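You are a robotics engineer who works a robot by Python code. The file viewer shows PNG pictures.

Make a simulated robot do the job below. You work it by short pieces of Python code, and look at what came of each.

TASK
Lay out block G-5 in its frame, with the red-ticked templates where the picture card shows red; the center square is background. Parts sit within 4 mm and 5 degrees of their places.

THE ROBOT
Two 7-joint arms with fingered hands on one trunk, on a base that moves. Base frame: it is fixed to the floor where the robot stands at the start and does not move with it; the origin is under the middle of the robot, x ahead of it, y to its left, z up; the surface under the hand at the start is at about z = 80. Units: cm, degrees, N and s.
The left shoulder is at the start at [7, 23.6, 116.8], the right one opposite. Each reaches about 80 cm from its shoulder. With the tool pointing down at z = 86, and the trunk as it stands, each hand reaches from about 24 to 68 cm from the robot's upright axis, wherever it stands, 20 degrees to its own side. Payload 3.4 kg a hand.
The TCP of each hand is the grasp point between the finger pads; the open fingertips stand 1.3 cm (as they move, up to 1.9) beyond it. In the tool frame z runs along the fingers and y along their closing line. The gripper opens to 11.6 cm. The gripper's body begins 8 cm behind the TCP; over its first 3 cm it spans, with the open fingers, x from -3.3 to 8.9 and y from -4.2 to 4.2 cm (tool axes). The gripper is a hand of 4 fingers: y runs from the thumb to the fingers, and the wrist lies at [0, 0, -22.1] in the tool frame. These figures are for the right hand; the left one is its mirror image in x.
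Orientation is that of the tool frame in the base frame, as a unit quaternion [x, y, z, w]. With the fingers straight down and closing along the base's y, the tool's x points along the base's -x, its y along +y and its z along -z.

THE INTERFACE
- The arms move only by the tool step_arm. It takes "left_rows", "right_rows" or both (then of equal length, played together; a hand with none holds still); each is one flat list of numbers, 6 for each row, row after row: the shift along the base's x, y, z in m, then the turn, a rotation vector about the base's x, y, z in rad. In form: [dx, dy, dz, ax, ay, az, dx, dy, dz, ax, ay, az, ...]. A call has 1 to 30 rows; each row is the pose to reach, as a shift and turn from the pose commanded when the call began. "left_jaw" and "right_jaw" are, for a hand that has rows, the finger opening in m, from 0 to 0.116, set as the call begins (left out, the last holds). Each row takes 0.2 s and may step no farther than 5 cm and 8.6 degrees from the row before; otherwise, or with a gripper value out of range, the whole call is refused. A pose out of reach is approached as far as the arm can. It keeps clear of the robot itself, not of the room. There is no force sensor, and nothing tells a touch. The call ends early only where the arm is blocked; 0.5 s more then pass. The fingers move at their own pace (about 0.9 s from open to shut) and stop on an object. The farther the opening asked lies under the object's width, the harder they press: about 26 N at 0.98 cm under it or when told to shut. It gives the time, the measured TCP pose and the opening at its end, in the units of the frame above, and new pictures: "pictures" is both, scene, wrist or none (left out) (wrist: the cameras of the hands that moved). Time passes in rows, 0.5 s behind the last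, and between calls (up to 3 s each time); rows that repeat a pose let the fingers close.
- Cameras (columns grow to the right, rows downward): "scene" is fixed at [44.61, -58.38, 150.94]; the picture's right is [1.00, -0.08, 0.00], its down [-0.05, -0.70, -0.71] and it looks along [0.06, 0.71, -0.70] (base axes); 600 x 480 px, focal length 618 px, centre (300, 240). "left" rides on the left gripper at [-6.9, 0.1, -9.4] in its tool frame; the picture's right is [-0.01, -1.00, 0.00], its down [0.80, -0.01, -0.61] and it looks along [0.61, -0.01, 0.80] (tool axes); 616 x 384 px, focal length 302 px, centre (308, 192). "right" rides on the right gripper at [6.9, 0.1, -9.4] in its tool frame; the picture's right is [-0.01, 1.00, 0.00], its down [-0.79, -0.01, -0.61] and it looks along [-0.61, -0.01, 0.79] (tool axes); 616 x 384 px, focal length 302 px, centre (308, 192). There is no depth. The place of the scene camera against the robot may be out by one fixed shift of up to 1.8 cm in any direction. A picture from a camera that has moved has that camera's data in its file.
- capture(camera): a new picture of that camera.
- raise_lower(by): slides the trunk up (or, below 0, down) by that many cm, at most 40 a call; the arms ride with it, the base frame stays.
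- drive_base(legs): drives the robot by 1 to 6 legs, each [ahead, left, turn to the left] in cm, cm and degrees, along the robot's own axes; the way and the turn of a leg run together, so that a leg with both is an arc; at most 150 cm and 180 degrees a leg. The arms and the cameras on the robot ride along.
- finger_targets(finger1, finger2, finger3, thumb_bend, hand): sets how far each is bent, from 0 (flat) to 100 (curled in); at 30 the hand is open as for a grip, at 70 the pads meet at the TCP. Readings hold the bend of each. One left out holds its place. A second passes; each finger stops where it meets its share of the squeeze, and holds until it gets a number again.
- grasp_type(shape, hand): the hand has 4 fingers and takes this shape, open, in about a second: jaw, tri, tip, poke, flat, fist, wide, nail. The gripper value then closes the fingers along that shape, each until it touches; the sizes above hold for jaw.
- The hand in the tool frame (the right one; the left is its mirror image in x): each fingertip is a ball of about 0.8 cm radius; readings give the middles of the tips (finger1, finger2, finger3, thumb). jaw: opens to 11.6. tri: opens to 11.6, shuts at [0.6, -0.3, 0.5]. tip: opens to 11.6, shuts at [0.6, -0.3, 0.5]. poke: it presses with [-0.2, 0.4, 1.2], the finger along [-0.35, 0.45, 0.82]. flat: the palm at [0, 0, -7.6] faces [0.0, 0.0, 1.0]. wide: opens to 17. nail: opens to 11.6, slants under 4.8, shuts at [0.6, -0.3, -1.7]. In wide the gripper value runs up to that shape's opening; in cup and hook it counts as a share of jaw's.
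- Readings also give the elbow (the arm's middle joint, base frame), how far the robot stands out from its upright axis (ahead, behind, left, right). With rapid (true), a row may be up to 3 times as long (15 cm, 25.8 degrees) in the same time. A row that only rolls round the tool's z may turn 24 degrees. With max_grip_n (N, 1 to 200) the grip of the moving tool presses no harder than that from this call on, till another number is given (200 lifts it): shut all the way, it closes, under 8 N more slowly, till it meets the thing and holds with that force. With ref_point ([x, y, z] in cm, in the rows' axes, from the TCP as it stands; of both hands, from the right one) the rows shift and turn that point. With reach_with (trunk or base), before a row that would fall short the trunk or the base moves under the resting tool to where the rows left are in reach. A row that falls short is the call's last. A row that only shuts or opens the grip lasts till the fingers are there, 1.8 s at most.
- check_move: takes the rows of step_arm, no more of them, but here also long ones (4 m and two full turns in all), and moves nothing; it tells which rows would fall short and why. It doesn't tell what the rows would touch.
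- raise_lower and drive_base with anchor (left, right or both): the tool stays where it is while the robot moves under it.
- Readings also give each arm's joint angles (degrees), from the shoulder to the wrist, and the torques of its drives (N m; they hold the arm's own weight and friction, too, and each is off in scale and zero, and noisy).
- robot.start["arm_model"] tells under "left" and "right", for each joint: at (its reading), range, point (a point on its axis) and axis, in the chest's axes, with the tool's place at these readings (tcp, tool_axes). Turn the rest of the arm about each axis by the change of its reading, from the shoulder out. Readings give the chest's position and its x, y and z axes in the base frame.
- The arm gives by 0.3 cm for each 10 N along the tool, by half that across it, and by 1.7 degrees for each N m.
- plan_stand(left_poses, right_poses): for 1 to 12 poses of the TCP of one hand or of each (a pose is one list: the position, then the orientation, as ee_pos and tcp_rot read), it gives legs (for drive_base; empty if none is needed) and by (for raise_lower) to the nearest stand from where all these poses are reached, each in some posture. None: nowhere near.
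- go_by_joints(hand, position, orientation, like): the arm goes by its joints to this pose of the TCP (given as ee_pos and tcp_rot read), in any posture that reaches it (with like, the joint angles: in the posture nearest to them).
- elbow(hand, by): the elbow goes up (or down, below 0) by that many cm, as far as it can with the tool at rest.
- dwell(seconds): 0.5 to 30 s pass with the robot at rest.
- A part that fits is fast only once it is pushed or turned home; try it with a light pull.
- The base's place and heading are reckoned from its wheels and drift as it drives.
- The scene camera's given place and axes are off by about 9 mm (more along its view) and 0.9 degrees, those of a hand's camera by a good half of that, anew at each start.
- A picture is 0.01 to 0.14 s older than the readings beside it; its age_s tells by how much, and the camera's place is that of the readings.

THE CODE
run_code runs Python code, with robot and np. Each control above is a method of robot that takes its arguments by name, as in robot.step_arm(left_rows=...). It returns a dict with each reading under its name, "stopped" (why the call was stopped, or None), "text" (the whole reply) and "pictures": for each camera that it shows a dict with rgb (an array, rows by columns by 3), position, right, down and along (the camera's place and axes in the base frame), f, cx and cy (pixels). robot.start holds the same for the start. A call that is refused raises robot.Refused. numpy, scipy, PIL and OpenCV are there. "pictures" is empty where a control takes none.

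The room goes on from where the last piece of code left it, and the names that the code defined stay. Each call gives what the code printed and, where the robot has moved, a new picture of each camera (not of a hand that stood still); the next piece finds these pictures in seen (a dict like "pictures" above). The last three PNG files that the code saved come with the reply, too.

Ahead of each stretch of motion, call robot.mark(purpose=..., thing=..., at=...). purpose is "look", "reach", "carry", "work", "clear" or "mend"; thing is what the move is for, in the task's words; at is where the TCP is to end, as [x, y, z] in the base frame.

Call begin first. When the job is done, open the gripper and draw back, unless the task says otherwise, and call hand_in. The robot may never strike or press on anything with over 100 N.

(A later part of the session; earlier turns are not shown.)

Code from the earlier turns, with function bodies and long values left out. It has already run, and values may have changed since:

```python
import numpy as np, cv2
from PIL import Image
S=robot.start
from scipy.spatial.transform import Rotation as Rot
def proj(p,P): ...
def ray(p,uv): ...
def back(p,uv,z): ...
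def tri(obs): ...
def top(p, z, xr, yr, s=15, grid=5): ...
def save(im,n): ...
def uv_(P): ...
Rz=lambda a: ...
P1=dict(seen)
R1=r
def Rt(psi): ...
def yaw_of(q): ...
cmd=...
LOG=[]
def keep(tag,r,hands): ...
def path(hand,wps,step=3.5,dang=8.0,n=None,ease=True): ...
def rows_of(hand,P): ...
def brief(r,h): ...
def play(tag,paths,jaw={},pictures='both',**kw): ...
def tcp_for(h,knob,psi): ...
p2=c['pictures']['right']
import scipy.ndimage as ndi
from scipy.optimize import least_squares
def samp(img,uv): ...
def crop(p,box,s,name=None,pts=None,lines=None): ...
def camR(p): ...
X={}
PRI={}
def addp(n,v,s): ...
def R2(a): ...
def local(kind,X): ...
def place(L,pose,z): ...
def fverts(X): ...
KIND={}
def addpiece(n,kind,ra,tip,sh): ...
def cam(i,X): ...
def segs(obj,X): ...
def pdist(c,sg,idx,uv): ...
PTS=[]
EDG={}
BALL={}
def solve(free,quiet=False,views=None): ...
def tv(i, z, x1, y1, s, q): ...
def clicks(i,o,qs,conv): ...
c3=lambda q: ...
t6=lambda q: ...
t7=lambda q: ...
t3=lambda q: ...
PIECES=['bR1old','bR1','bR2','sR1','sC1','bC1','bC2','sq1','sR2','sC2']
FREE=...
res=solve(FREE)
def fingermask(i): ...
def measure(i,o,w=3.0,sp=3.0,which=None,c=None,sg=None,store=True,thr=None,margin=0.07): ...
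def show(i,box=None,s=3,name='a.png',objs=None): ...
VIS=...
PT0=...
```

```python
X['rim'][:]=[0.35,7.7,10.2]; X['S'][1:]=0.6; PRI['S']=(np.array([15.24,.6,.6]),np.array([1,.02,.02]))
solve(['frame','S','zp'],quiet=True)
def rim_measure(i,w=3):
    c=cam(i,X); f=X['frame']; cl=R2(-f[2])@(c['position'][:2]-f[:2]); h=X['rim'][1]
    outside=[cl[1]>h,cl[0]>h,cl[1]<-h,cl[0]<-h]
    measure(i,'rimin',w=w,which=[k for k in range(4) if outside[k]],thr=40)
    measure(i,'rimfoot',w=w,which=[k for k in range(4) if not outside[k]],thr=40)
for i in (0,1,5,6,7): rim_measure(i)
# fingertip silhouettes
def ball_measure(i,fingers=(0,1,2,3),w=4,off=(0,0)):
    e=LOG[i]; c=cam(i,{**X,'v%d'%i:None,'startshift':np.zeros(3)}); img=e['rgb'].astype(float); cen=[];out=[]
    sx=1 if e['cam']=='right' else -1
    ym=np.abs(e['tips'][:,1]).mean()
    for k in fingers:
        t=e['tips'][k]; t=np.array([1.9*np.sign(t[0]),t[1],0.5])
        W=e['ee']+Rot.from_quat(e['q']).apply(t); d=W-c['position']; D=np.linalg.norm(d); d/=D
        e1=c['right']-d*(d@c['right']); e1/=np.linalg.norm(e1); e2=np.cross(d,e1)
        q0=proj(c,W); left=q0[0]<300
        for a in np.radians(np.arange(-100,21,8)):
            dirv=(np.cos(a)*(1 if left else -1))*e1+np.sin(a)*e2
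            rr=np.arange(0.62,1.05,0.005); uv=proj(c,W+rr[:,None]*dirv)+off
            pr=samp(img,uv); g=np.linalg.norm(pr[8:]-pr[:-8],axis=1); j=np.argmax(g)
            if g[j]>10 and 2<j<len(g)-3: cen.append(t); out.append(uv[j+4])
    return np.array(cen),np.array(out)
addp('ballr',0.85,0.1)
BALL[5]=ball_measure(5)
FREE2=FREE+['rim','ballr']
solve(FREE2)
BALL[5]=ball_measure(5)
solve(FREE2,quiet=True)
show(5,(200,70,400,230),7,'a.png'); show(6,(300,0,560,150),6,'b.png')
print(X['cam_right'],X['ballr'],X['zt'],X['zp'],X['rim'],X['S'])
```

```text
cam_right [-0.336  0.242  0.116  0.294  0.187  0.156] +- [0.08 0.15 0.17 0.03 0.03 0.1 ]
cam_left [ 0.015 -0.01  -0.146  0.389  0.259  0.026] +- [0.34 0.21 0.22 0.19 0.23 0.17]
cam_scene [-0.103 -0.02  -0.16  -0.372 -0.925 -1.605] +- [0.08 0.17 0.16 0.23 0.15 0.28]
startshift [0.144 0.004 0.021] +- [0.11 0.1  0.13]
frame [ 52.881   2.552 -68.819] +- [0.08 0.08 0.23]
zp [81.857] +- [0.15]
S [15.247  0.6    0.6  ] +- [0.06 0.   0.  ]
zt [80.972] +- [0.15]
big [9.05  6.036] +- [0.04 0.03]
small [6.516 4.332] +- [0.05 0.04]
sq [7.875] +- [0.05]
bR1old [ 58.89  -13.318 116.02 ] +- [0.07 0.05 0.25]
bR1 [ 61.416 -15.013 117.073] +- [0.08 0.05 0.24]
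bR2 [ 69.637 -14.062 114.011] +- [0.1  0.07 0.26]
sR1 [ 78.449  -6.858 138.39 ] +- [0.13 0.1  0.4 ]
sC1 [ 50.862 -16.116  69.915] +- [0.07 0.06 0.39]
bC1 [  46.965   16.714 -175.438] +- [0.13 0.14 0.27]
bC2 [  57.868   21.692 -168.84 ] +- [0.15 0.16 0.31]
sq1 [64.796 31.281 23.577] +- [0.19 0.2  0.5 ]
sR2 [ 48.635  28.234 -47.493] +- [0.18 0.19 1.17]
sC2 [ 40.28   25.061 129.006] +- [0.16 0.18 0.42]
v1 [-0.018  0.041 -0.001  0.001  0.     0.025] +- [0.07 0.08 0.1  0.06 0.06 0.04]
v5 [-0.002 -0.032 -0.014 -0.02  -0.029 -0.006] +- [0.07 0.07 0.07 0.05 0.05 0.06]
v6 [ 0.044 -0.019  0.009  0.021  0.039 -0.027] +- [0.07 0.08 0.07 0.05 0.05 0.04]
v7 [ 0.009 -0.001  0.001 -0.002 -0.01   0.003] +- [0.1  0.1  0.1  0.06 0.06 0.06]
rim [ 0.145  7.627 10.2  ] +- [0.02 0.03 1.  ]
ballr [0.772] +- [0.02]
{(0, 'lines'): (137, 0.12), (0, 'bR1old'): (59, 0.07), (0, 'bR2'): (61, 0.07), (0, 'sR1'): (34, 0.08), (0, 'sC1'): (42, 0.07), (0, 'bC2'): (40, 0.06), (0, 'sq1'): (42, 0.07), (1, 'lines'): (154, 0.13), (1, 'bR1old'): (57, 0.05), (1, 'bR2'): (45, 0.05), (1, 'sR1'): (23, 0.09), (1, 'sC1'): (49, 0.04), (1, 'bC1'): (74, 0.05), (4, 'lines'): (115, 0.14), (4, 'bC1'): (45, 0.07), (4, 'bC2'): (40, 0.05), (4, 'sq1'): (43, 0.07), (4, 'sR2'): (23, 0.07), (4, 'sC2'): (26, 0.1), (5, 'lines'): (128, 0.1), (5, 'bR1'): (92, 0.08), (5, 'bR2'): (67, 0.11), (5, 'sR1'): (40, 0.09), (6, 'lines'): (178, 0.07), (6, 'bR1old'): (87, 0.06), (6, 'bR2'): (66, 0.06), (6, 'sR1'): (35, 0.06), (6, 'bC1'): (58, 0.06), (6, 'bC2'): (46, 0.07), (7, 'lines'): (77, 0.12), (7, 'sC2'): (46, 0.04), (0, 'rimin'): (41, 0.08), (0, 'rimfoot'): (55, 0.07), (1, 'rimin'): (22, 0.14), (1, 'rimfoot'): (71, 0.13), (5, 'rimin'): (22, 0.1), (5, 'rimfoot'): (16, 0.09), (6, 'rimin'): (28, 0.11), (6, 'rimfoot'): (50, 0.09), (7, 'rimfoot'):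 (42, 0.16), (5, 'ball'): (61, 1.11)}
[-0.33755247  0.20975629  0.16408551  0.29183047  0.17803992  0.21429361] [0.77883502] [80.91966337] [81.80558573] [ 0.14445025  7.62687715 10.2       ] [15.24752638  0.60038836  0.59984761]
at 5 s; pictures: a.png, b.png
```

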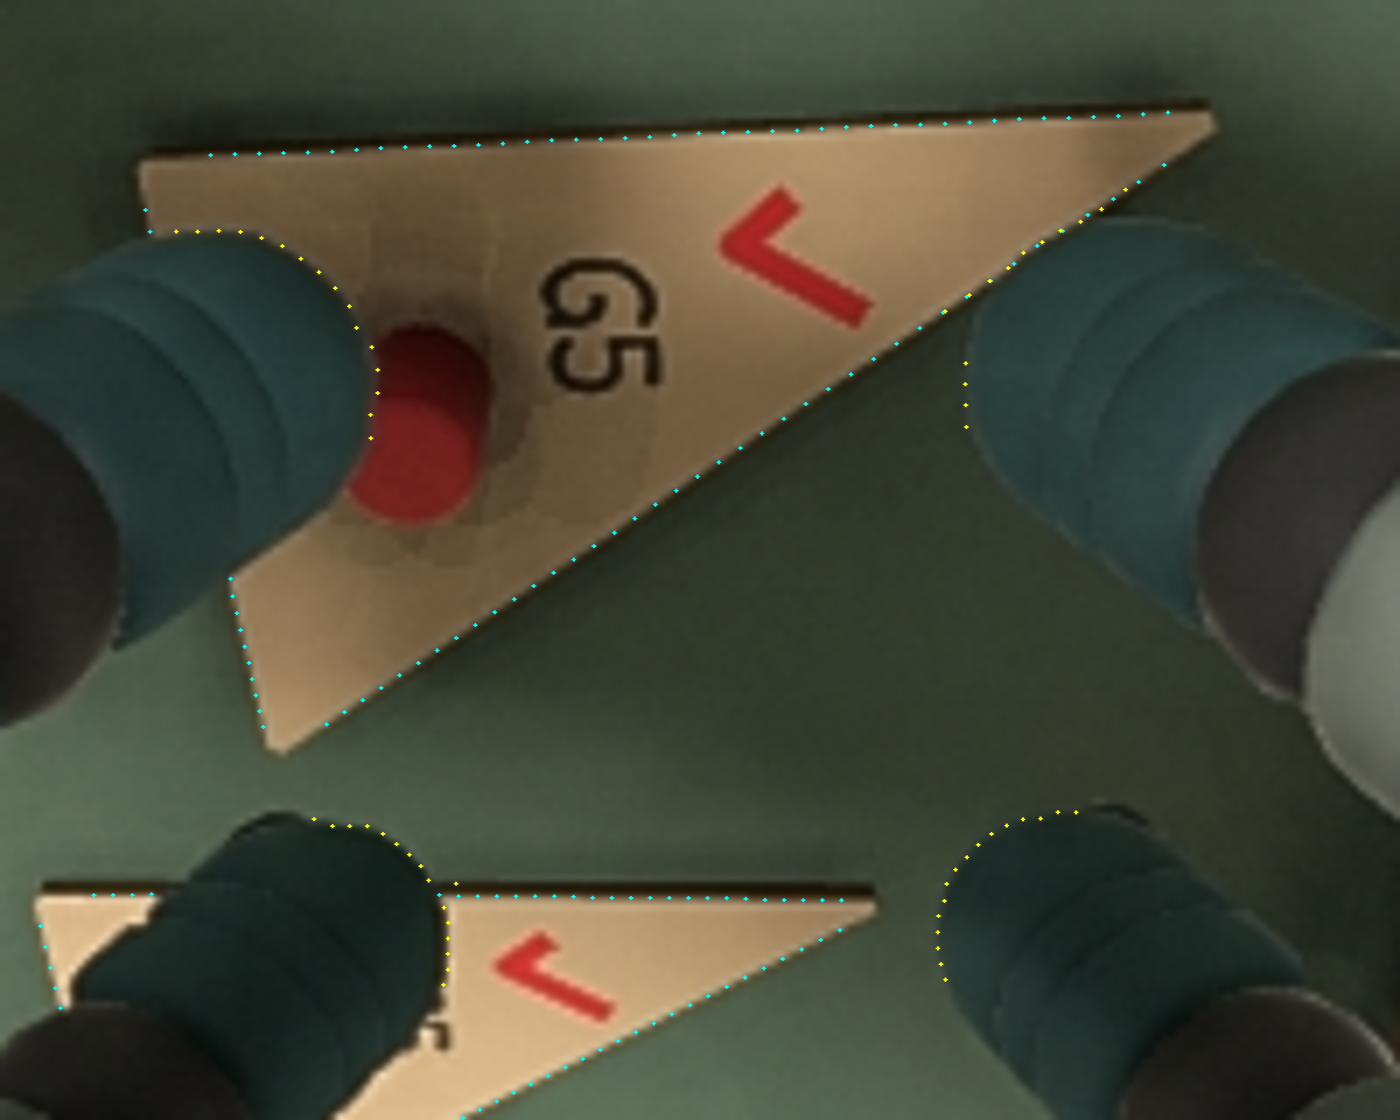

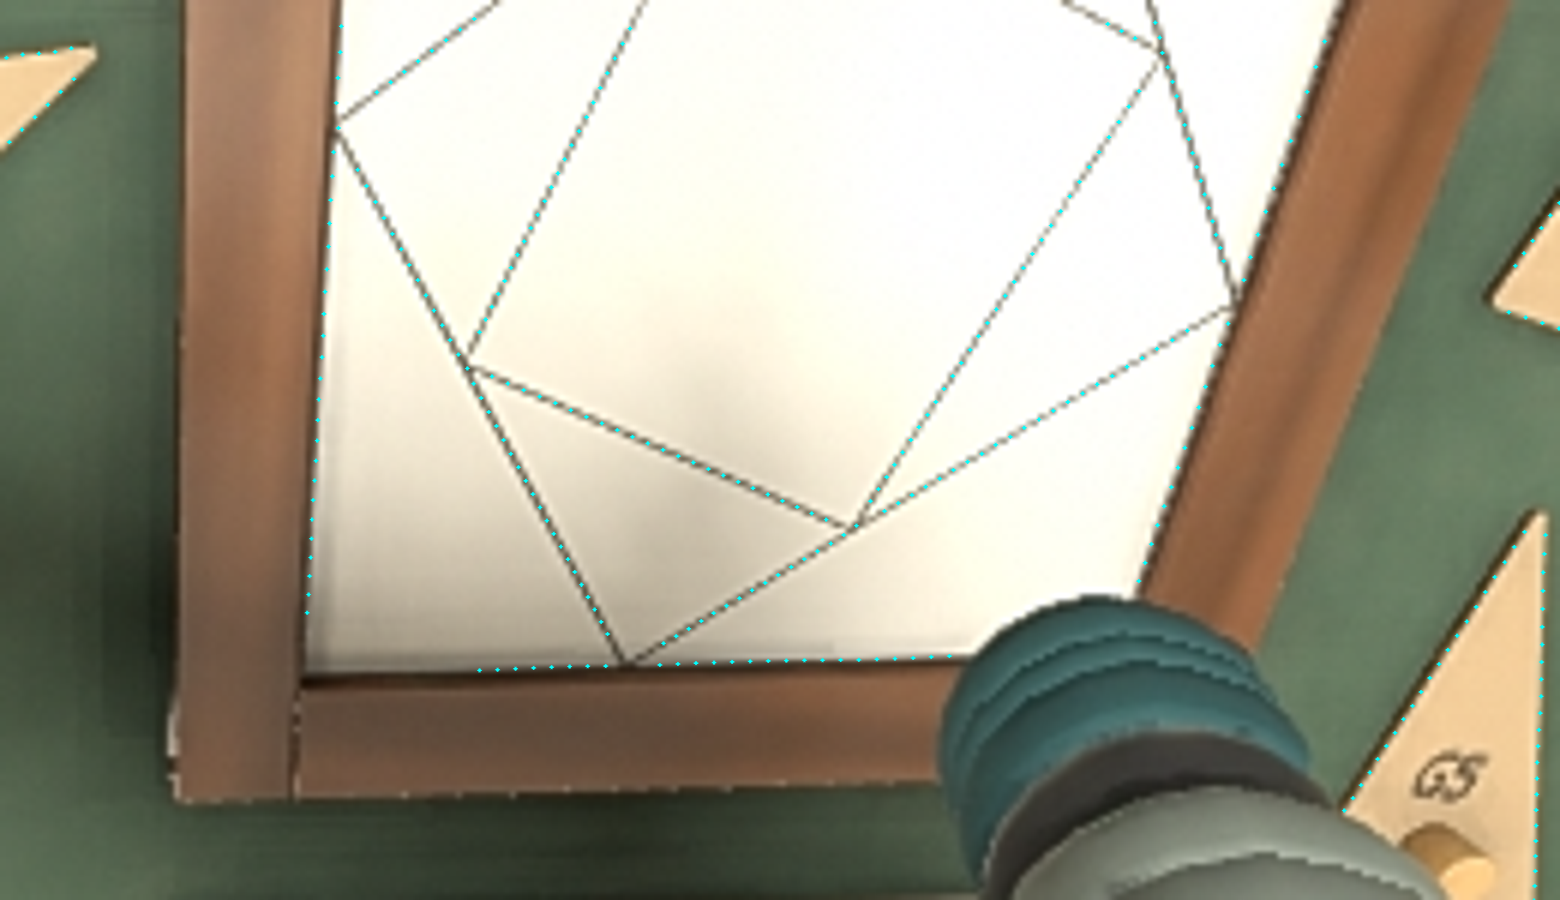

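```python
def circ(cxy,r,z,n=48):
    a=np.linspace(0,2*np.pi,n,endpoint=False); return np.c_[cxy[0]+r*np.cos(a),cxy[1]+r*np.sin(a),np.full(n,z)]
def knob_contour(i,o,z=None):
    c=cam(i,X); q=proj(c,np.r_[X[o][:2],(z or X['zt'][0])+0.8]); img=LOG[i]['rgb'].astype(np.float32)
    Rr=int(2.2*c['f']/np.linalg.norm(np.r_[X[o][:2],81]-c['position']))+3
    x0,y0=max(int(q[0])-Rr,0),max(int(q[1])-Rr,0); sub=img[y0:y0+2*Rr,x0:x0+2*Rr]
    sub=cv2.resize(sub,None,fx=4,fy=4,interpolation=cv2.INTER_CUBIC)
    g=sub[...,1]; ring=np.median(g[(sub[...,0]>sub[...,1])&(sub[...,1]>0.7*sub[...,0])])
    m=((sub[...,0]+3)/(sub[...,1]+3)>1.55).astype(np.uint8)
    n,lab,st,cn=cv2.connectedComponentsWithStats(m); j=1+np.argmin(np.linalg.norm(cn[1:]/4+[x0,y0]-q,axis=1)+1e3*(st[1:,4]<300))
    cs,_=cv2.findContours((lab==j).astype(np.uint8),cv2.RETR_EXTERNAL,cv2.CHAIN_APPROX_NONE)
    return (max(cs,key=len)[::4,0]+0.5)/4+[x0,y0]
def hull_d(c,cxy,r,z0,z1,pts):
    Hh=cv2.convexHull(np.vstack([proj(c,circ(cxy,r,z0)),proj(c,circ(cxy,r,z1))]).astype(np.float32),returnPoints=False)[:,0]
    Pp=np.vstack([proj(c,circ(cxy,r,z0)),proj(c,circ(cxy,r,z1))])[Hh]; A=Pp;B=np.roll(Pp,-1,0); n=np.c_[(B-A)[:,1],-(B-A)[:,0]]; n/=np.linalg.norm(n,axis=1)[:,None]
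    if ((Pp.mean(0)-A)*n).sum(1).mean()>0: n=-n
    return ((pts[:,None]-A[None])*n[None]).sum(2).max(1)
for kind,obs in (('big',[(5,'bR1'),(6,'bR1old'),(6,'bR2'),(1,'bR1old'),(1,'bR2'),(0,'bR1old'),(0,'bR2')]),('small',[(5,'sR1'),(6,'sR1'),(1,'sR1'),(0,'sR1'),(4,'sR2')])):
    D=[(cam(i,X),o,knob_contour(i,o)) for i,o in obs]
    f=lambda x:np.concatenate([hull_d(c,X[o][:2]+R2(X[o][2])@x[:2],x[2],X['zt'][0],X['zt'][0]+x[3],pts) for c,o,pts in D])
    res=least_squares(f,[0,0,.6,1.5],loss='soft_l1',f_scale=0.3); print(kind,res.x.round(3),np.median(np.abs(res.fun)))
# rim profile on far walls
for i,k in ((5,0),(6,0),(7,2),(7,1),(1,3),(6,3)):
    c=cam(i,X); h=np.arange(7.4,8.6,0.04); out=[]
    for hh in h:
        L=np.c_[np.linspace(-3,3,30) if i!=5 else np.linspace(-7,-4,30),np.full(30,hh)]@R2(-90*k).T
        out.append(samp(LOG[i]['rgb'].astype(float),proj(c,place(L,X['frame'],X['zp'][0]))).mean(0)[0])
    cl=R2(90*k)@R2(-X['frame'][2])@(c['position'][:2]-X['frame'][:2])
    print(i,k,'slope',round((7.7-cl[1])/(c['position'][2]-X['zp'][0]),2),[(round(a,2),int(b)) for a,b in zip(h,out)][2:26])
```

```text
big [-0.896 -0.111  0.572  1.428] 0.21721324442892978
small [-0.67  -0.087  0.56   1.48 ] 0.14534959952786292
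5 0 slope 0.87 [(np.float64(7.48), 234), (np.float64(7.52), 228), (np.float64(7.56), 201), (np.float64(7.6), 155), (np.float64(7.64), 110), (np.float64(7.68), 82), (np.float64(7.72), 67), (np.float64(7.76), 63), (np.float64(7.8), 66), (np.float64(7.84), 74), (np.float64(7.88), 87), (np.float64(7.92), 102), (np.float64(7.96), 114), (np.float64(8.0), 120), (np.float64(8.04), 123), (np.float64(8.08), 124), (np.float64(8.12), 126), (np.float64(8.16), 131), (np.float64(8.2), 136), (np.float64(8.24), 140), (np.float64(8.28), 142), (np.float64(8.32), 144), (np.float64(8.36), 144), (np.float64(8.4), 145)]
6 0 slope 0.43 [(np.float64(7.48), 163), (np.float64(7.52), 159), (np.float64(7.56), 146), (np.float64(7.6), 122), (np.float64(7.64), 95), (np.float64(7.68), 73), (np.float64(7.72), 64), (np.float64(7.76), 63), (np.float64(7.8), 68), (np.float64(7.84), 75), (np.float64(7.88), 82), (np.float64(7.92), 89), (np.float64(7.96), 98), (np.float64(8.0), 106), (np.float64(8.04), 113), (np.float64(8.08), 115), (np.float64(8.12), 116), (np.float64(8.16), 116), (np.float64(8.2), 115), (np.float64(8.24), 114), (np.float64(8.28), 113), (np.float64(8.32), 112), (np.float64(8.36), 111), (np.float64(8.4), 110)]
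7 2 slope 0.25 [(np.float64(7.48), 252), (np.float64(7.52), 251), (np.float64(7.56), 249), (np.float64(7.6), 235), (np.float64(7.64), 198), (np.float64(7.68), 160), (np.float64(7.72), 142), (np.float64(7.76), 139), (np.float64(7.8), 141), (np.float64(7.84), 158), (np.float64(7.88), 177), (np.float64(7.92), 198), (np.float64(7.96), 214), (np.float64(8.0), 228), (np.float64(8.04), 236), (np.float64(8.08), 245), (np.float64(8.12), 252), (np.float64(8.16), 253), (np.float64(8.2), 253), (np.float64(8.24), 253), (np.float64(8.28), 253), (np.float64(8.32), 253), (np.float64(8.36), 253), (np.float64(8.4), 253)]
7 1 slope 0.79 [(np.float64(7.48), 197), (np.float64(7.52), 197), (np.float64(7.56), 194), (np.float64(7.6), 188), (np.float64(7.64), 183), (np.float64(7.68), 177), (np.float64(7.72), 173), (np.float64(7.76), 171), (np.float64(7.8), 172), (np.float64(7.84), 175), (np.float64(7.88), 178), (np.float64(7.92), 181), (np.float64(7.96), 185), (np.float64(8.0), 188), (np.float64(8.04), 192), (np.float64(8.08), 196), (np.float64(8.12), 199), (np.float64(8.16), 200), (np.float64(8.2), 200), (np.float64(8.24), 199), (np.float64(8.28), 199), (np.float64(8.32), 199), (np.float64(8.36), 199), (np.float64(8.4), 199)]
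1 3 slope 0.46 [(np.float64(7.48), 60), (np.float64(7.52), 59), (np.float64(7.56), 56), (np.float64(7.6), 53), (np.float64(7.64), 51), (np.float64(7.68), 50), (np.float64(7.72), 48), (np.float64(7.76), 49), (np.float64(7.8), 49), (np.float64(7.84), 50), (np.float64(7.88), 52), (np.float64(7.92), 54), (np.float64(7.96), 56), (np.float64(8.0), 59), (np.float64(8.04), 61), (np.float64(8.08), 62), (np.float64(8.12), 63), (np.float64(8.16), 64), (np.float64(8.2), 64), (np.float64(8.24), 65), (np.float64(8.28), 66), (np.float64(8.32), 67), (np.float64(8.36), 68), (np.float64(8.4), 69)]
6 3 slope 0.61 [(np.float64(7.48), 248), (np.float64(7.52), 238), (np.float64(7.56), 217), (np.float64(7.6), 186), (np.float64(7.64), 153), (np.float64(7.68), 125), (np.float64(7.72), 104), (np.float64(7.76), 97), (np.float64(7.8), 102), (np.float64(7.84), 115), (np.float64(7.88), 130), (np.float64(7.92), 141), (np.float64(7.96), 148), (np.float64(8.0), 155), (np.float64(8.04), 162), (np.float64(8.08), 166), (np.float64(8.12), 166), (np.float64(8.16), 165), (np.float64(8.2), 164), (np.float64(8.24), 164), (np.float64(8.28), 163), (np.float64(8.32), 163), (np.float64(8.36), 163), (np.float64(8.4), 163)]
at 5 s; pictures: none, as the robot has not moved
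```

```python
MOUNT={}
def renorm():
    offs=[np.array([6.9,0.1,-9.4])]*2; rots={'right':[],'left':[]}
    for e in LOG:
        if e['cam']=='scene': continue
        if 'ee0' not in e: e['ee0']=e['ee'].copy(); e['q0']=e['q'].copy(); e['pos0']=e['position'].copy(); e['R0']=camR(e)
        Rq=Rot.from_quat(e['q0']).as_matrix(); o=Rq.T@(e['pos0']-e['ee0']); offs.append(o*[1 if e['cam']=='right' else -1,1,1]); rots[e['cam']].append(Rq.T@e['R0'])
    m=np.mean(offs,0)
    if not MOUNT:
        for h,sx in(('right',1),('left',-1)): MOUNT[h]=(m*[sx,1,1],Rot.from_matrix(np.array(rots[h])).mean().as_matrix())
    for e in LOG:
        if e['cam']=='scene': continue
        t,Rm=MOUNT[e['cam']]; Rq=Rot.from_matrix(np.array([Rot.from_quat(e['q0']).as_matrix(),e['R0']@Rm.T])).mean()
        e['ee']=(e['ee0']+e['pos0']-Rq.apply(t))/2; e['q']=Rq.as_quat(); e['position']=e['ee']+Rq.apply(t); e['_R']=Rq.as_matrix()@Rm
    return m
print(renorm())
cen,uv=BALL[5]; m=~((cen[:,0]>0)&(cen[:,1]>0)&(uv[:,1]<116)); BALL[5]=(cen[m],uv[m])
for k in list(EDG):
    if k[1]=='rimin': del EDG[k]
PRI['S']=(np.array([15.24,.6,.6]),np.array([.05,.002,.002]))
solve(FREE2,quiet=True)
for n in ('cam_right','zt','zp','frame','bR1','ballr','v5'): print(n,X[n].round(3))
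def knob_local(kind):
    if kind=='sq': return np.zeros(2)
    a,b=X[kind]; r_=(a+b-np.hypot(a,b))/2; return np.array([-a/3+r_,b/3-r_])
def knob(o): return X[o][:2]+R2(X[o][2])@knob_local(KIND[o])
PINCH={'right':np.array([1.9,0,0.5]),'left':np.array([-1.9,0,0.5])}
def tool(i):
    e=LOG[i]; n=X['v%d'%i]; return e['ee']+n[3:], Rot.from_rotvec(n[:3],degrees=True)*Rot.from_quat(e['q'])
print(tool(5)[0],cmd['right'])
k=knob('bR1'); psi=27.0
t=tcp_for('right',[*k,X['zt'][0]+1.05+1.8],psi); print(k,t)
robot.mark(purpose='reach',thing='red-ticked large template',at=[float(x) for x in (t-[0,0,1.8]).round(1)])
r=play('preR1',{'right':path('right',[np.r_[t,psi]],step=2.5)},jaw={'right':2.4})
```

```text
[ 6.95044544  0.1107159  -9.49397022]
cam_right [-0.362  0.305  0.012  0.33   0.316  0.119]
zt [81.024]
zp [81.914]
frame [ 52.891   2.591 -68.678]
bR1 [ 61.465 -14.957 117.191]
ballr [0.764]
v5 [-0.025 -0.04   0.001 -0.008 -0.006  0.001]
[ 59.58925187 -14.12814362  88.59335753] [array([ 59.61699919, -14.07453671,  88.5       ]), 25.0]
[ 61.96456357 -15.72730782] [ 63.65747597 -14.86472587  84.37375501]
right t 6.7 stopped None pos [63.56, -15.04, 84.47] cmd [ 63.66 -14.86  84.37] yaw 27.18 cmd 27.00 tilt [-0.   -0.47] open 2.53
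  tips [[1.97, 2.02, 0.43], [-1.86, 2.01, 0.45], [-1.92, -2.02, 0.36], [1.89, -1.98, 0.39]] bend [62.0, 62.0, 62.0, 61.0]
  joints [68.0, 50.2, -82.0, 105.4, -106.0, 85.3, 137.9] elbow [52.87, -43.45, 109.91] chest [14.68, -11.72, 117.01]
at 7 s; pictures: scene, right
```

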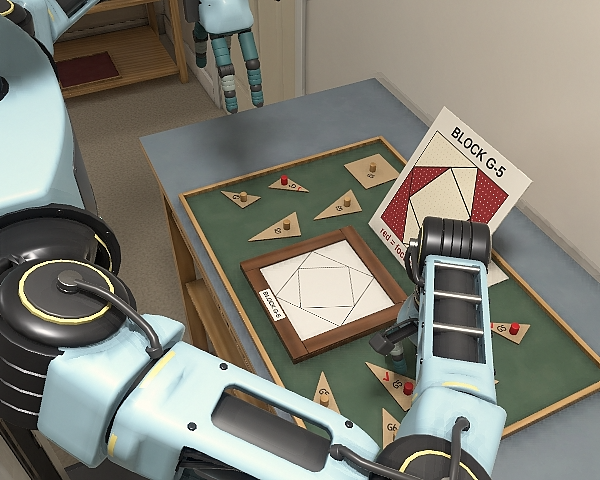

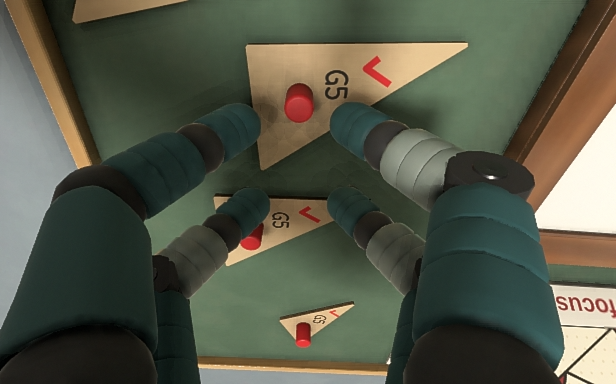

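```python
def newview(h,r=None):
    i=max(j for j,e in enumerate(LOG) if e['cam']==h); renorm(); addp('v%d'%i,np.zeros(6),[.1,.1,.1,.06,.06,.06]); return i
def track(i,objs,ws=(7,3),extra=[],rim=False):
    for w in ws:
        for o in objs: measure(i,o,w=w)
        solve(['v%d'%i]+extra,quiet=True,views=[i])
    print('view',i,X['v%d'%i].round(3),{o:(np.bincount(EDG[(i,o)][0]).tolist(),round(float(np.sqrt(np.mean(pdist(cam(i,X),segs(o,X),*EDG[(i,o)])**2))),2)) for o in objs if len(EDG[(i,o)][0])})
i=newview('right'); track(i,['bR1','bR2','sR1'])
BALL[i]=ball_measure(i)
FREE2.append('v%d'%i); solve(FREE2,quiet=True)
for n in ('cam_right','zt','zp','frame','bR1','ballr','v5','v%d'%i,'big'): print(n,X[n].round(3))
tp,tR=tool(i); print(tp,cmd['right'])
print('knob top in tool',tR.inv().apply(np.r_[knob('bR1'),X['zt'][0]+1.47]-tp))
c=cam(i,X); k=knob('bR1')
im=show(i,(200,20,480,280),5,None); 
crop(LOG[i],(200,20,480,280),5,'a.png',pts=[((255,255,0),BALL[i][1])]+[((0,255,255),EDG[(i,o)][1]) for o in('bR1','bR2')],lines=[((255,255,255),proj(c,circ(k,.57,X['zt'][0]+z))) for z in(0,1.47)]);
```

```text
view 9 [ 0.023  0.064 -0.072  0.05   0.003 -0.003] {'bR1': ([40, 32, 29], 0.1), 'bR2': ([18, 31, 4], 0.1), 'sR1': ([26, 17, 8], 0.09)}
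cam_right [-0.342  0.199  0.17   0.353  0.323  0.117]
zt [81.033]
zp [81.925]
frame [ 52.915   2.609 -68.841]
bR1 [ 61.435 -14.959 117.028]
ballr [0.768]
v5 [-0.025 -0.058  0.026 -0.03  -0.005  0.003]
v9 [ 0.011  0.042 -0.044  0.022 -0.006  0.   ]
big [9.049 6.036]
[ 63.61756405 -14.97337944  84.41768937] [array([ 63.65747597, -14.86472587,  84.37375501]), 27.0]
knob top in tool [1.83600249 0.10434377 1.92325697]
at 7 s; pictures: a.png
```

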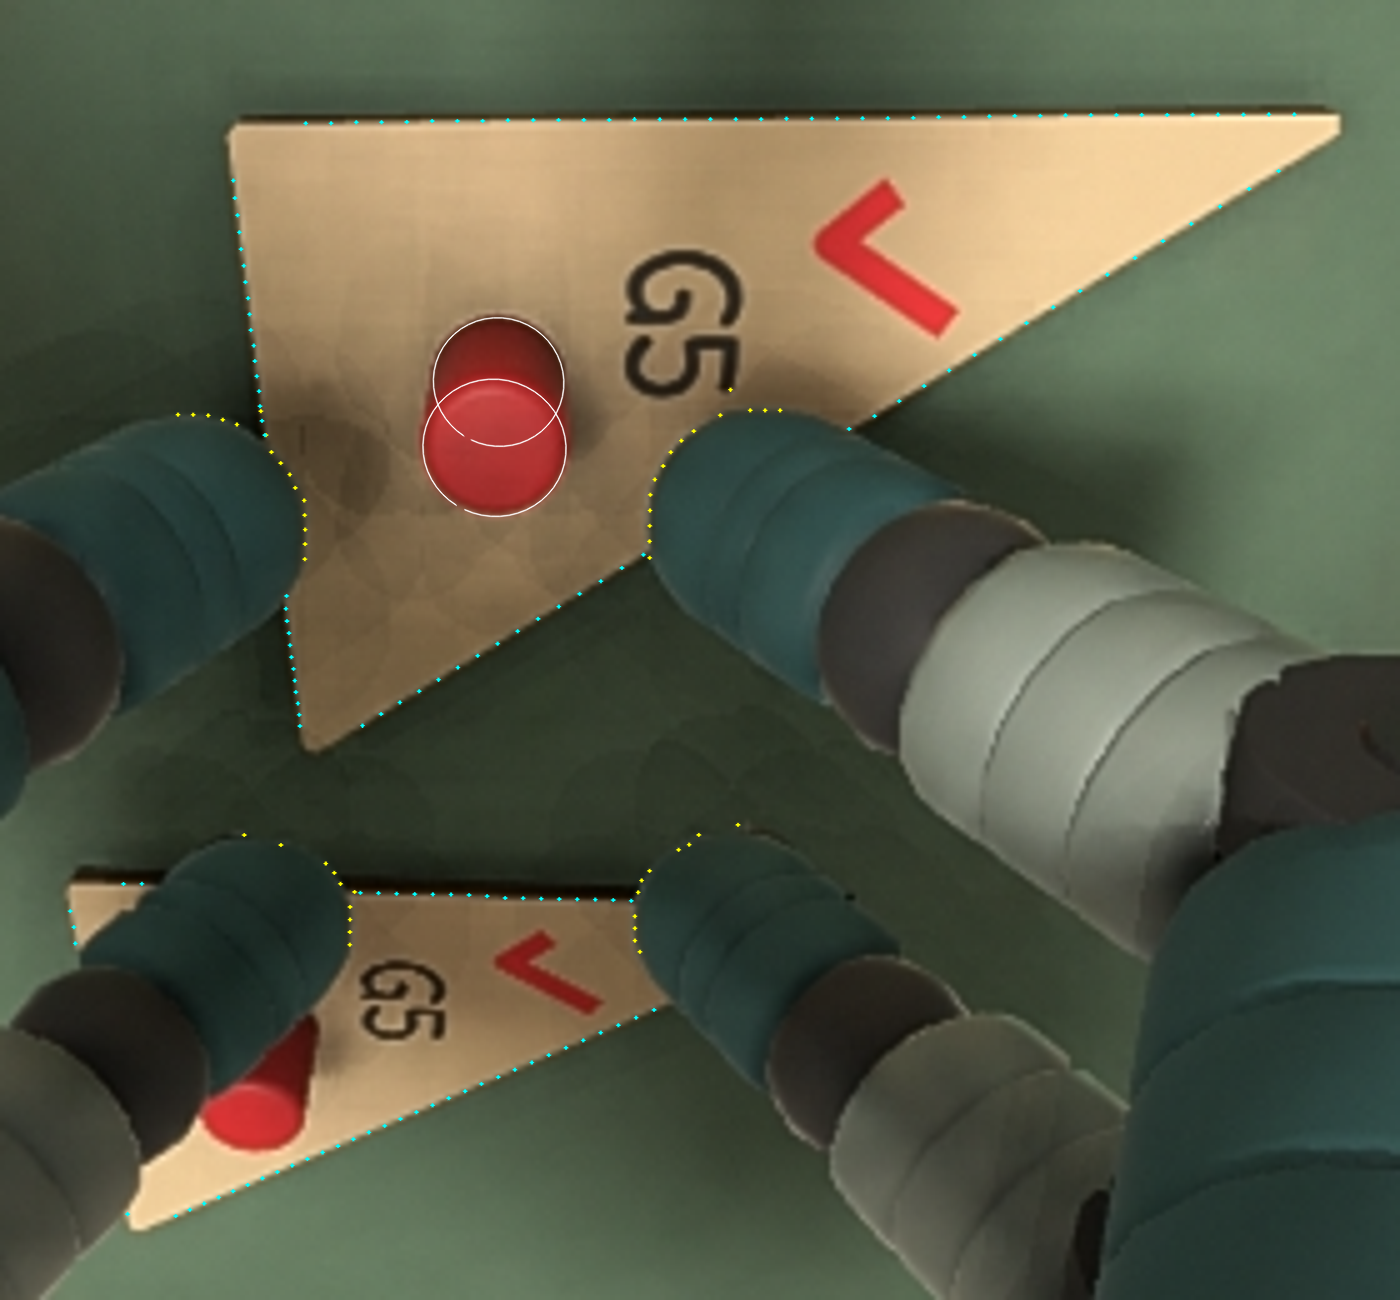

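```python
def grasp(h,o,i,tag,depth=1.05,force=10):
    tp,tR=tool(i); pin=tp+tR.apply(PINCH[h]); d=np.r_[knob(o),X['zt'][0]+depth]-pin
    p0,psi=cmd[h]; print('shift',d.round(2))
    n=max(2,int(np.ceil(-d[2]/1.2))+1)
    P=[np.r_[p0+[d[0],d[1],0]*np.array(min(1,(j+1)/(n-1) if n>2 else 1))+[0,0,d[2]*f_],psi] for j,f_ in enumerate(np.sin(np.linspace(0,np.pi/2,n+1)[1:]))]
    play(tag+'_down',{h:np.array(P)},pictures=None)
    return play(tag,{h:np.array([np.r_[cmd[h][0],psi]])},jaw={h:0.0},max_grip_n=force)
r=grasp('right','bR1',i,'gripR1')
```

```text
shift [ 0.01  0.11 -1.84]
right t 7.7 stopped None pos [63.71, -14.76, 82.79] cmd [ 63.66 -14.75  82.53] yaw 27.18 cmd 27.00 tilt [-0.03 -0.36] open 2.53
  tips [[1.97, 2.02, 0.43], [-1.86, 2.01, 0.45], [-1.92, -2.02, 0.36], [1.89, -1.98, 0.39]] bend [62.0, 62.0, 62.0, 61.0]
  joints [66.4, 49.3, -82.9, 104.0, -107.7, 83.4, 137.7] elbow [52.93, -42.97, 109.33] chest [14.68, -11.72, 117.01]
right t 9.2 stopped None pos [63.72, -14.76, 82.78] cmd [ 63.66 -14.75  82.53] yaw 27.18 cmd 27.00 tilt [ 0.05 -0.22] open 0.63
  tips [[1.85, 1.25, 0.51], [-1.85, 0.68, 0.43], [-1.97, -0.68, 0.49], [1.9, -1.3, 0.52]] bend [67.0, 70.0, 71.0, 66.0]
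  joints [66.4, 49.3, -82.9, 104.0, -107.7, 83.3, 137.7] elbow [52.93, -42.97, 109.33] chest [14.68, -11.72, 117.01]
at 9 s; pictures: scene, right
```

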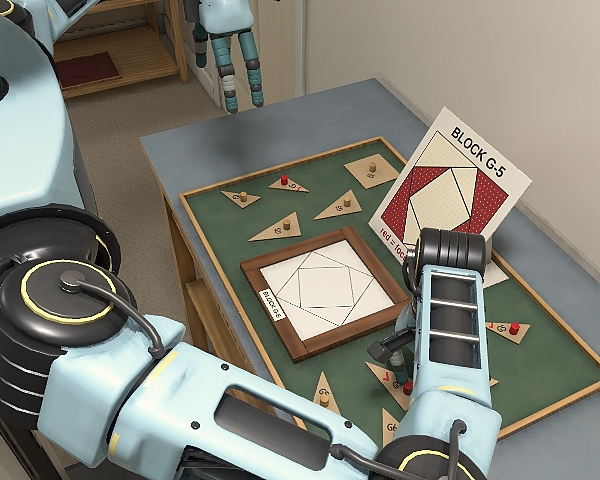

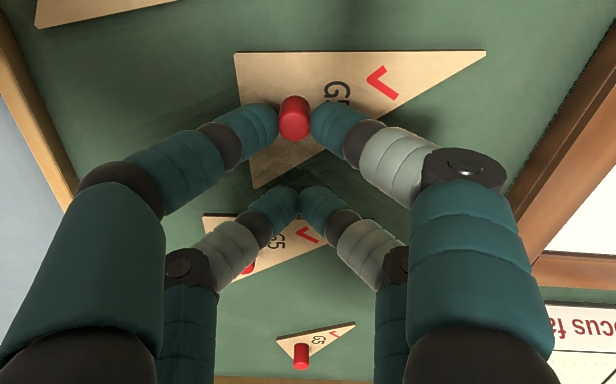

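```python
_segs0=segs
def hpose(v):  # x,y,yaw,z,rx,ry  -> R,t
    return Rot.from_rotvec([v[4],v[5],0],degrees=True)*Rz(v[2]), np.array([v[0],v[1],v[3]])
def segs(obj,X):
    if obj.startswith('h_'):
        R,t=hpose(X[obj]); L=local(KIND[obj],X); Vv=R.apply(np.c_[L,np.zeros(len(L))])+t
        return np.array([(Vv[k],Vv[(k+1)%len(Vv)]) for k in range(len(Vv))])
    return _segs0(obj,X)
HELD={}
def fit_held(h,o,i,ws=(8,3,2),tiltsig=1.5):
    n='h_%s_%d'%(o,i); KIND[n]=KIND[o]; tp,tR=tool(i)
    if h in HELD: R=tR*HELD[h][0]; t=tp+tR.apply(HELD[h][1])
    else: R=Rz(X[o][2]); t=np.r_[X[o][:2],X['zt'][0]]
    ex=R.apply([1,0,0]); yaw=np.degrees(np.arctan2(ex[1],ex[0])); rv=(R*Rz(-yaw)).as_rotvec(degrees=True)
    addp(n,[t[0],t[1],yaw,t[2],rv[0],rv[1]],[1,1,10,0.3,tiltsig,tiltsig])
    for w in ws:
        measure(i,n,w=w,sp=2.0); res=solve([n],quiet=True,views=[i])
    sd=np.sqrt(np.diag(np.linalg.pinv(res.jac.T@res.jac)))
    R,t=hpose(X[n]); HELD[h]=(tR.inv()*R,tR.inv().apply(t-tp))
    kn=HELD[h][1]+HELD[h][0].apply(np.r_[knob_local(KIND[o]),1.05])
    idx,uv=EDG[(i,n)]
    print(n,X[n].round(2),'sd',sd.round(2),np.bincount(idx),'rms %.2f'%np.sqrt(np.mean(pdist(cam(i,X),segs(n,X),idx,uv)**2)),'knob in tool',kn.round(2),'yaw-tool %.2f'%((X[n][2]-yaw_of(tR.as_quat()))%360))
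    HEDG[(i,n)]=EDG.pop((i,n)); return n
HEDG={}
i=newview('right'); track(i,['bR2','sR1'],ws=(4,2.5)); n=fit_held('right','bR1',i); print(tool(i)[0],X['bR1'])
```

```text
view 11 [-0.03   0.032 -0.028 -0.046 -0.076 -0.097] {'bR2': ([9, 26, 4], 0.09), 'sR1': ([17, 14, 8], 0.13)}
h_bR1_11 [ 6.1440e+01 -1.4960e+01  1.1698e+02  8.1020e+01  3.0000e-02 -1.0000e-02] sd [0.03 0.01 0.25 0.04 1.41 0.4 ] [30 24 23] rms 0.08 knob in tool [ 1.93 -0.03  0.61] yaw-tool 89.86
[ 63.63959438 -14.82464591  82.68021642] [ 61.43483215 -14.95900191 117.02831857]
at 9 s; pictures: none, as the robot has not moved
```

```python
np.set_printoptions(suppress=True,precision=3,linewidth=160)
DB,DS=0.08,0.06   # outward share of the rim's slack
def slot(name):
    """knob place and long-leg direction in frame coordinates"""
    C,M,I=fverts(X)
    if name=='C':
        d=I[0]-I[3]; return np.zeros(2),np.degrees(np.arctan2(d[1],d[0]))
    if name in('TL','TR','BR','BL'):
        k=('TL','TR','BR','BL').index(name); A,B,Cc=C[k],M[k],M[k-1]; dl=DB
    else:
        k='TRBL'.index(name); A,B,Cc=M[k],I[k],I[k-1]; dl=DS*0.7
    a,b=np.linalg.norm(B-A),np.linalg.norm(Cc-A); r_=(a+b-np.hypot(a,b))/2; e1,e2=(B-A)/a,(Cc-A)/b
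    return A+(r_-dl)*(e1+e2),np.degrees(np.arctan2(e1[1],e1[0]))
def slot_world(name):
    k,a=slot(name); f=X['frame']; return f[:2]+R2(f[2])@k,a+f[2]
def wrap(a,m=360): return (a+m/2)%m-m/2
def place_pose(h,o,name,ztop,turn_hint):
    kw,aw=slot_world(name); Rh,th_=HELD[h]; ex=(Rt(0)*Rh).apply([1,0,0]); rel=np.degrees(np.arctan2(ex[1],ex[0]))
    psi=aw-rel; want=cmd[h][1]+turn_hint; psi=want+wrap(psi-want,90 if name=='C' else 360)
    kn=th_+Rh.apply(np.r_[knob_local(KIND[o]),0]); return np.r_[np.r_[kw,ztop]-Rt(psi).apply(kn),psi]
def pinch_path(h,end,zc,step=3.0,dang=8.0,lift=1.5,drop=1.2):
    """arch for the pinch point: up, across at height zc while turning, down"""
    p0,y0=cmd[h]; a=p0+Rt(y0).apply(PINCH[h]); b=end[:3]+Rt(end[3]).apply(PINCH[h]); zc=zc-0.5
    D=np.linalg.norm(b[:2]-a[:2]); n=int(np.ceil(max(D/step,abs(end[3]-y0)/dang)))+1
    w=np.ones(n); 
    if n>2: w[0]=w[-1]=0.5
    s=np.cumsum(w)/w.sum(); out=[]
    z=a[2]
    for dz in(0.6,1.2,1.8):
        if z<zc-lift: z=min(z+dz,zc-0.3); out.append(np.r_[a[:2],z,y0])
    for j,f_ in enumerate(s):
        zz=zc if j<n-1 else max(b[2],zc-0.3)
        out.append(np.r_[a[:2]+f_*(b[:2]-a[:2]),zz,y0+f_*(end[3]-y0)])
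    m=int(np.ceil((out[-1][2]-b[2])/drop)); z0=out[-1][2]
    for j in range(m): out.append(np.r_[b[:2],z0+(b[2]-z0)*np.sin((j+1)/m*np.pi/2),end[3]])
    return np.array([np.r_[q[:3]-Rt(q[3]).apply(PINCH[h]),q[3]] for q in out])
TH=0.3
end=place_pose('right','bR1','TR',X['zp'][0]+TH+0.9,84); print(end)
P=pinch_path('right',end,86.2); print(P)
print(robot.check_move(right_rows=rows_of('right',P))['text'])
robot.mark(purpose='carry',thing='red-ticked large template',at=[float(x) for x in (end[:3]-[0,0,0.9]).round(1)])
r=play('overTR',{'right':P})
```

```text
[ 59.41    1.21   84.788 111.299]
[[ 63.664 -14.753  83.13   27.   ]
 [ 63.664 -14.753  84.33   27.   ]
 [ 63.664 -14.753  85.9    27.   ]
 [ 63.517 -13.957  86.2    30.832]
 [ 63.203 -12.38   86.2    38.495]
 [ 62.862 -10.823  86.2    46.159]
 [ 62.497  -9.291  86.2    53.822]
 [ 62.113  -7.787  86.2    61.486]
 [ 61.712  -6.312  86.2    69.15 ]
 [ 61.299  -4.869  86.2    76.813]
 [ 60.879  -3.459  86.2    84.477]
 [ 60.455  -2.083  86.2    92.14 ]
 [ 60.032  -0.741  86.2    99.804]
 [ 59.615   0.568  86.2   107.467]
 [ 59.41    1.21   85.9   111.299]
 [ 59.41    1.21   84.788 111.299]]
every row is in reach
right fingertips at the last pose, as now bent (base frame): [[58.9, -1.1, 84.4], [58.0, 2.6, 84.4], [59.3, 3.1, 84.4], [61.3, -0.2, 84.4]]
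right t 12.9 stopped None pos [59.4, 1.29, 84.75] cmd [59.41  1.21 84.79] yaw 111.51 cmd 111.30 tilt [-0.03 -0.25] open 0.63
  tips [[1.9, 1.1, 0.42], [-1.85, 0.56, 0.36], [-1.86, -0.54, 0.38], [1.95, -1.25, 0.42]] bend [68.0, 71.0, 71.0, 66.0]
  joints [73.8, 19.7, -87.6, 87.6, -105.2, 86.4, 66.7] elbow [54.97, -29.05, 109.66] chest [14.7, -11.81, 117.16]
at 13 s; pictures: scene, right
```

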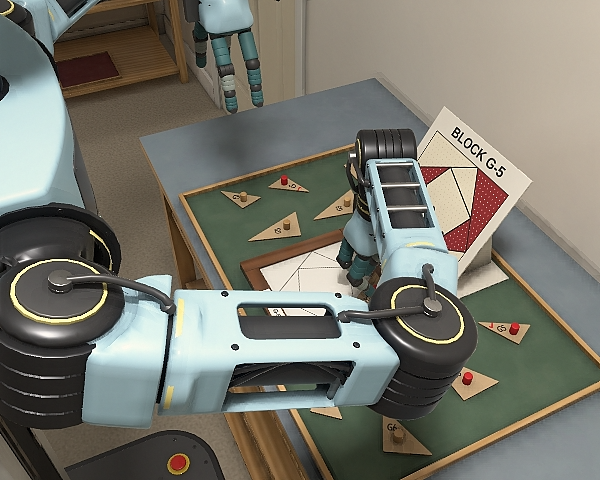

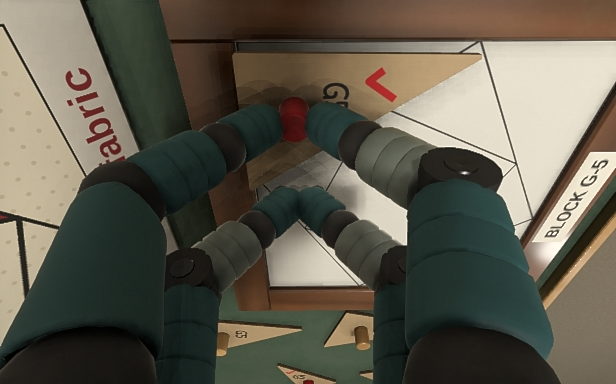

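```python
_measure0=measure
def piece_measure(i,o,w=3.0,sp=2.0,margin=0.05):
    c=cam(i,X); sg=segs(o,X); img=LOG[i]['rgb'].astype(float); Hh,Ww=img.shape[:2]
    idx=[];out=[]; ts=np.arange(-w-2.5,w+2.51,0.25); cen=sg[:,0].mean(0)
    for k,(A,B) in enumerate(sg):
        if min((A-c['position'])@c['along'],(B-c['position'])@c['along'])<1: continue
        a,b=proj(c,A),proj(c,B); L=np.linalg.norm(b-a); n=int(min(L/sp,60))
        if n<2: continue
        q=proj(c,A+np.linspace(margin,1-margin,n)[:,None]*(B-A)); d=(b-a)/L; nr=np.array([-d[1],d[0]])
        if (proj(c,(A+B)/2+0.02*(cen-(A+B)/2))-proj(c,(A+B)/2))@nr>0: nr=-nr
        for qq in q:
            if not(3<qq[0]<Ww-3 and 3<qq[1]<Hh-3): continue
            pr=np.mean([samp(img,qq+ts[:,None]*nr+j*d) for j in(-1,0,1)],0)
            g=np.zeros(len(ts)); g[3:-3]=np.linalg.norm(pr[6:]-pr[:-6],axis=1); g[:9]=0; g[-9:]=0
            pk=[j for j in range(10,len(ts)-10) if g[j]>=g[j-1] and g[j]>g[j+1] and g[j]>max(14,0.35*g.max())]
            for j in pk:
                ins=pr[j-8]; ou=pr[j+8]
                if not(1.08<ins[0]/(ins[1]+1e-3)<1.5 and 1.15<ins[1]/(ins[2]+1e-3)<1.9 and ins[0]>45): continue
                if ou[1]>ou[0]*1.15 and ou[2]>ou[1]*0.9: break
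                if ou[0]>2.2*ou[1]+10: break
                ww=np.clip(g[j-4:j+5]-0.6*g[j],0,None); idx.append(k); out.append(qq+(ww*ts[j-4:j+5]).sum()/ww.sum()*nr); break
    idx=np.array(idx,int); out=np.array(out).reshape(-1,2); km=np.zeros(len(idx),bool)
    if len(idx):
        dd=pdist(c,sg,idx,out)
        for k in set(idx):
            m=np.where(idx==k)[0]
            if len(m)<4: continue
            s=out[m]@(proj(c,sg[k,1])-proj(c,sg[k,0])); s=(s-s.mean())/(np.ptp(s)+1e-9); best=None
            for a_ in range(len(m)):
                for b_ in range(a_+1,len(m)):
                    if abs(s[a_]-s[b_])<0.15: continue
                    inl=np.abs(dd[m][a_]+(dd[m][b_]-dd[m][a_])*(s-s[a_])/(s[b_]-s[a_])-dd[m])<0.5
                    if best is None or inl.sum()>best.sum(): best=inl
            if best is not None and best.sum()>=4: km[m]=best
    EDG[(i,o)]=(idx[km],out[km]); return EDG[(i,o)]
def measure(i,o,w=3.0,sp=3.0,**kw):
    if o.startswith('h_') or o.endswith('_in'): return piece_measure(i,o,w,min(sp,2.0))
    return _measure0(i,o,w,sp,**kw)
def overlay(i,box,s,name,objs=(),extra=(),gain=1.0):
    c=cam(i,X); e=dict(rgb=np.clip(255*(LOG[i]['rgb']/255.)**(1/gain),0,255).astype(np.uint8))
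    pts=[((0,255,255),uv) for (j,o),(idx,uv) in list(EDG.items())+list(HEDG.items()) if j==i and len(uv)]
    lines=[((255,0,255),proj(c,sg)) for o in objs for sg in segs(o,X) if ((sg-c['position'])@c['along']).min()>1]+[((0,255,0),proj(c,L)) for L in extra]
    return crop(e,box,s,name,pts,lines)
i=newview('right'); track(i,['lines','bC1','sR2'],ws=(7,3)); n=fit_held('right','bR1',i)
overlay(i,(160,0,560,330),4,'a.png',gain=1.4); crop(dict(rgb=np.clip(255*(LOG[i]['rgb']/255.)**(1/1.6),0,255).astype(np.uint8)),(210,10,330,110),12,'b.png');
print(tool(i)[0],cmd['right'])
```

```text
view 13 [ 0.105  0.046  0.025 -0.151  0.009  0.011] {'lines': ([0, 39, 0, 25, 38, 0, 0, 10], 0.07), 'bC1': ([8, 12, 13], 0.14), 'sR2': ([7, 19], 0.11)}
h_bR1_13 [  59.22   -0.8  -159.54   83.11    0.88   -0.1 ] sd [0.02 0.02 0.24 0.04 0.48 1.32] [60 43 32] rms 0.11 knob in tool [ 1.91 -0.09  0.59] yaw-tool 88.93
[59.256  1.33  84.75 ] [array([59.41 ,  1.21 , 84.788]), 111.29928289022718]
at 13 s; pictures: a.png, b.png
```

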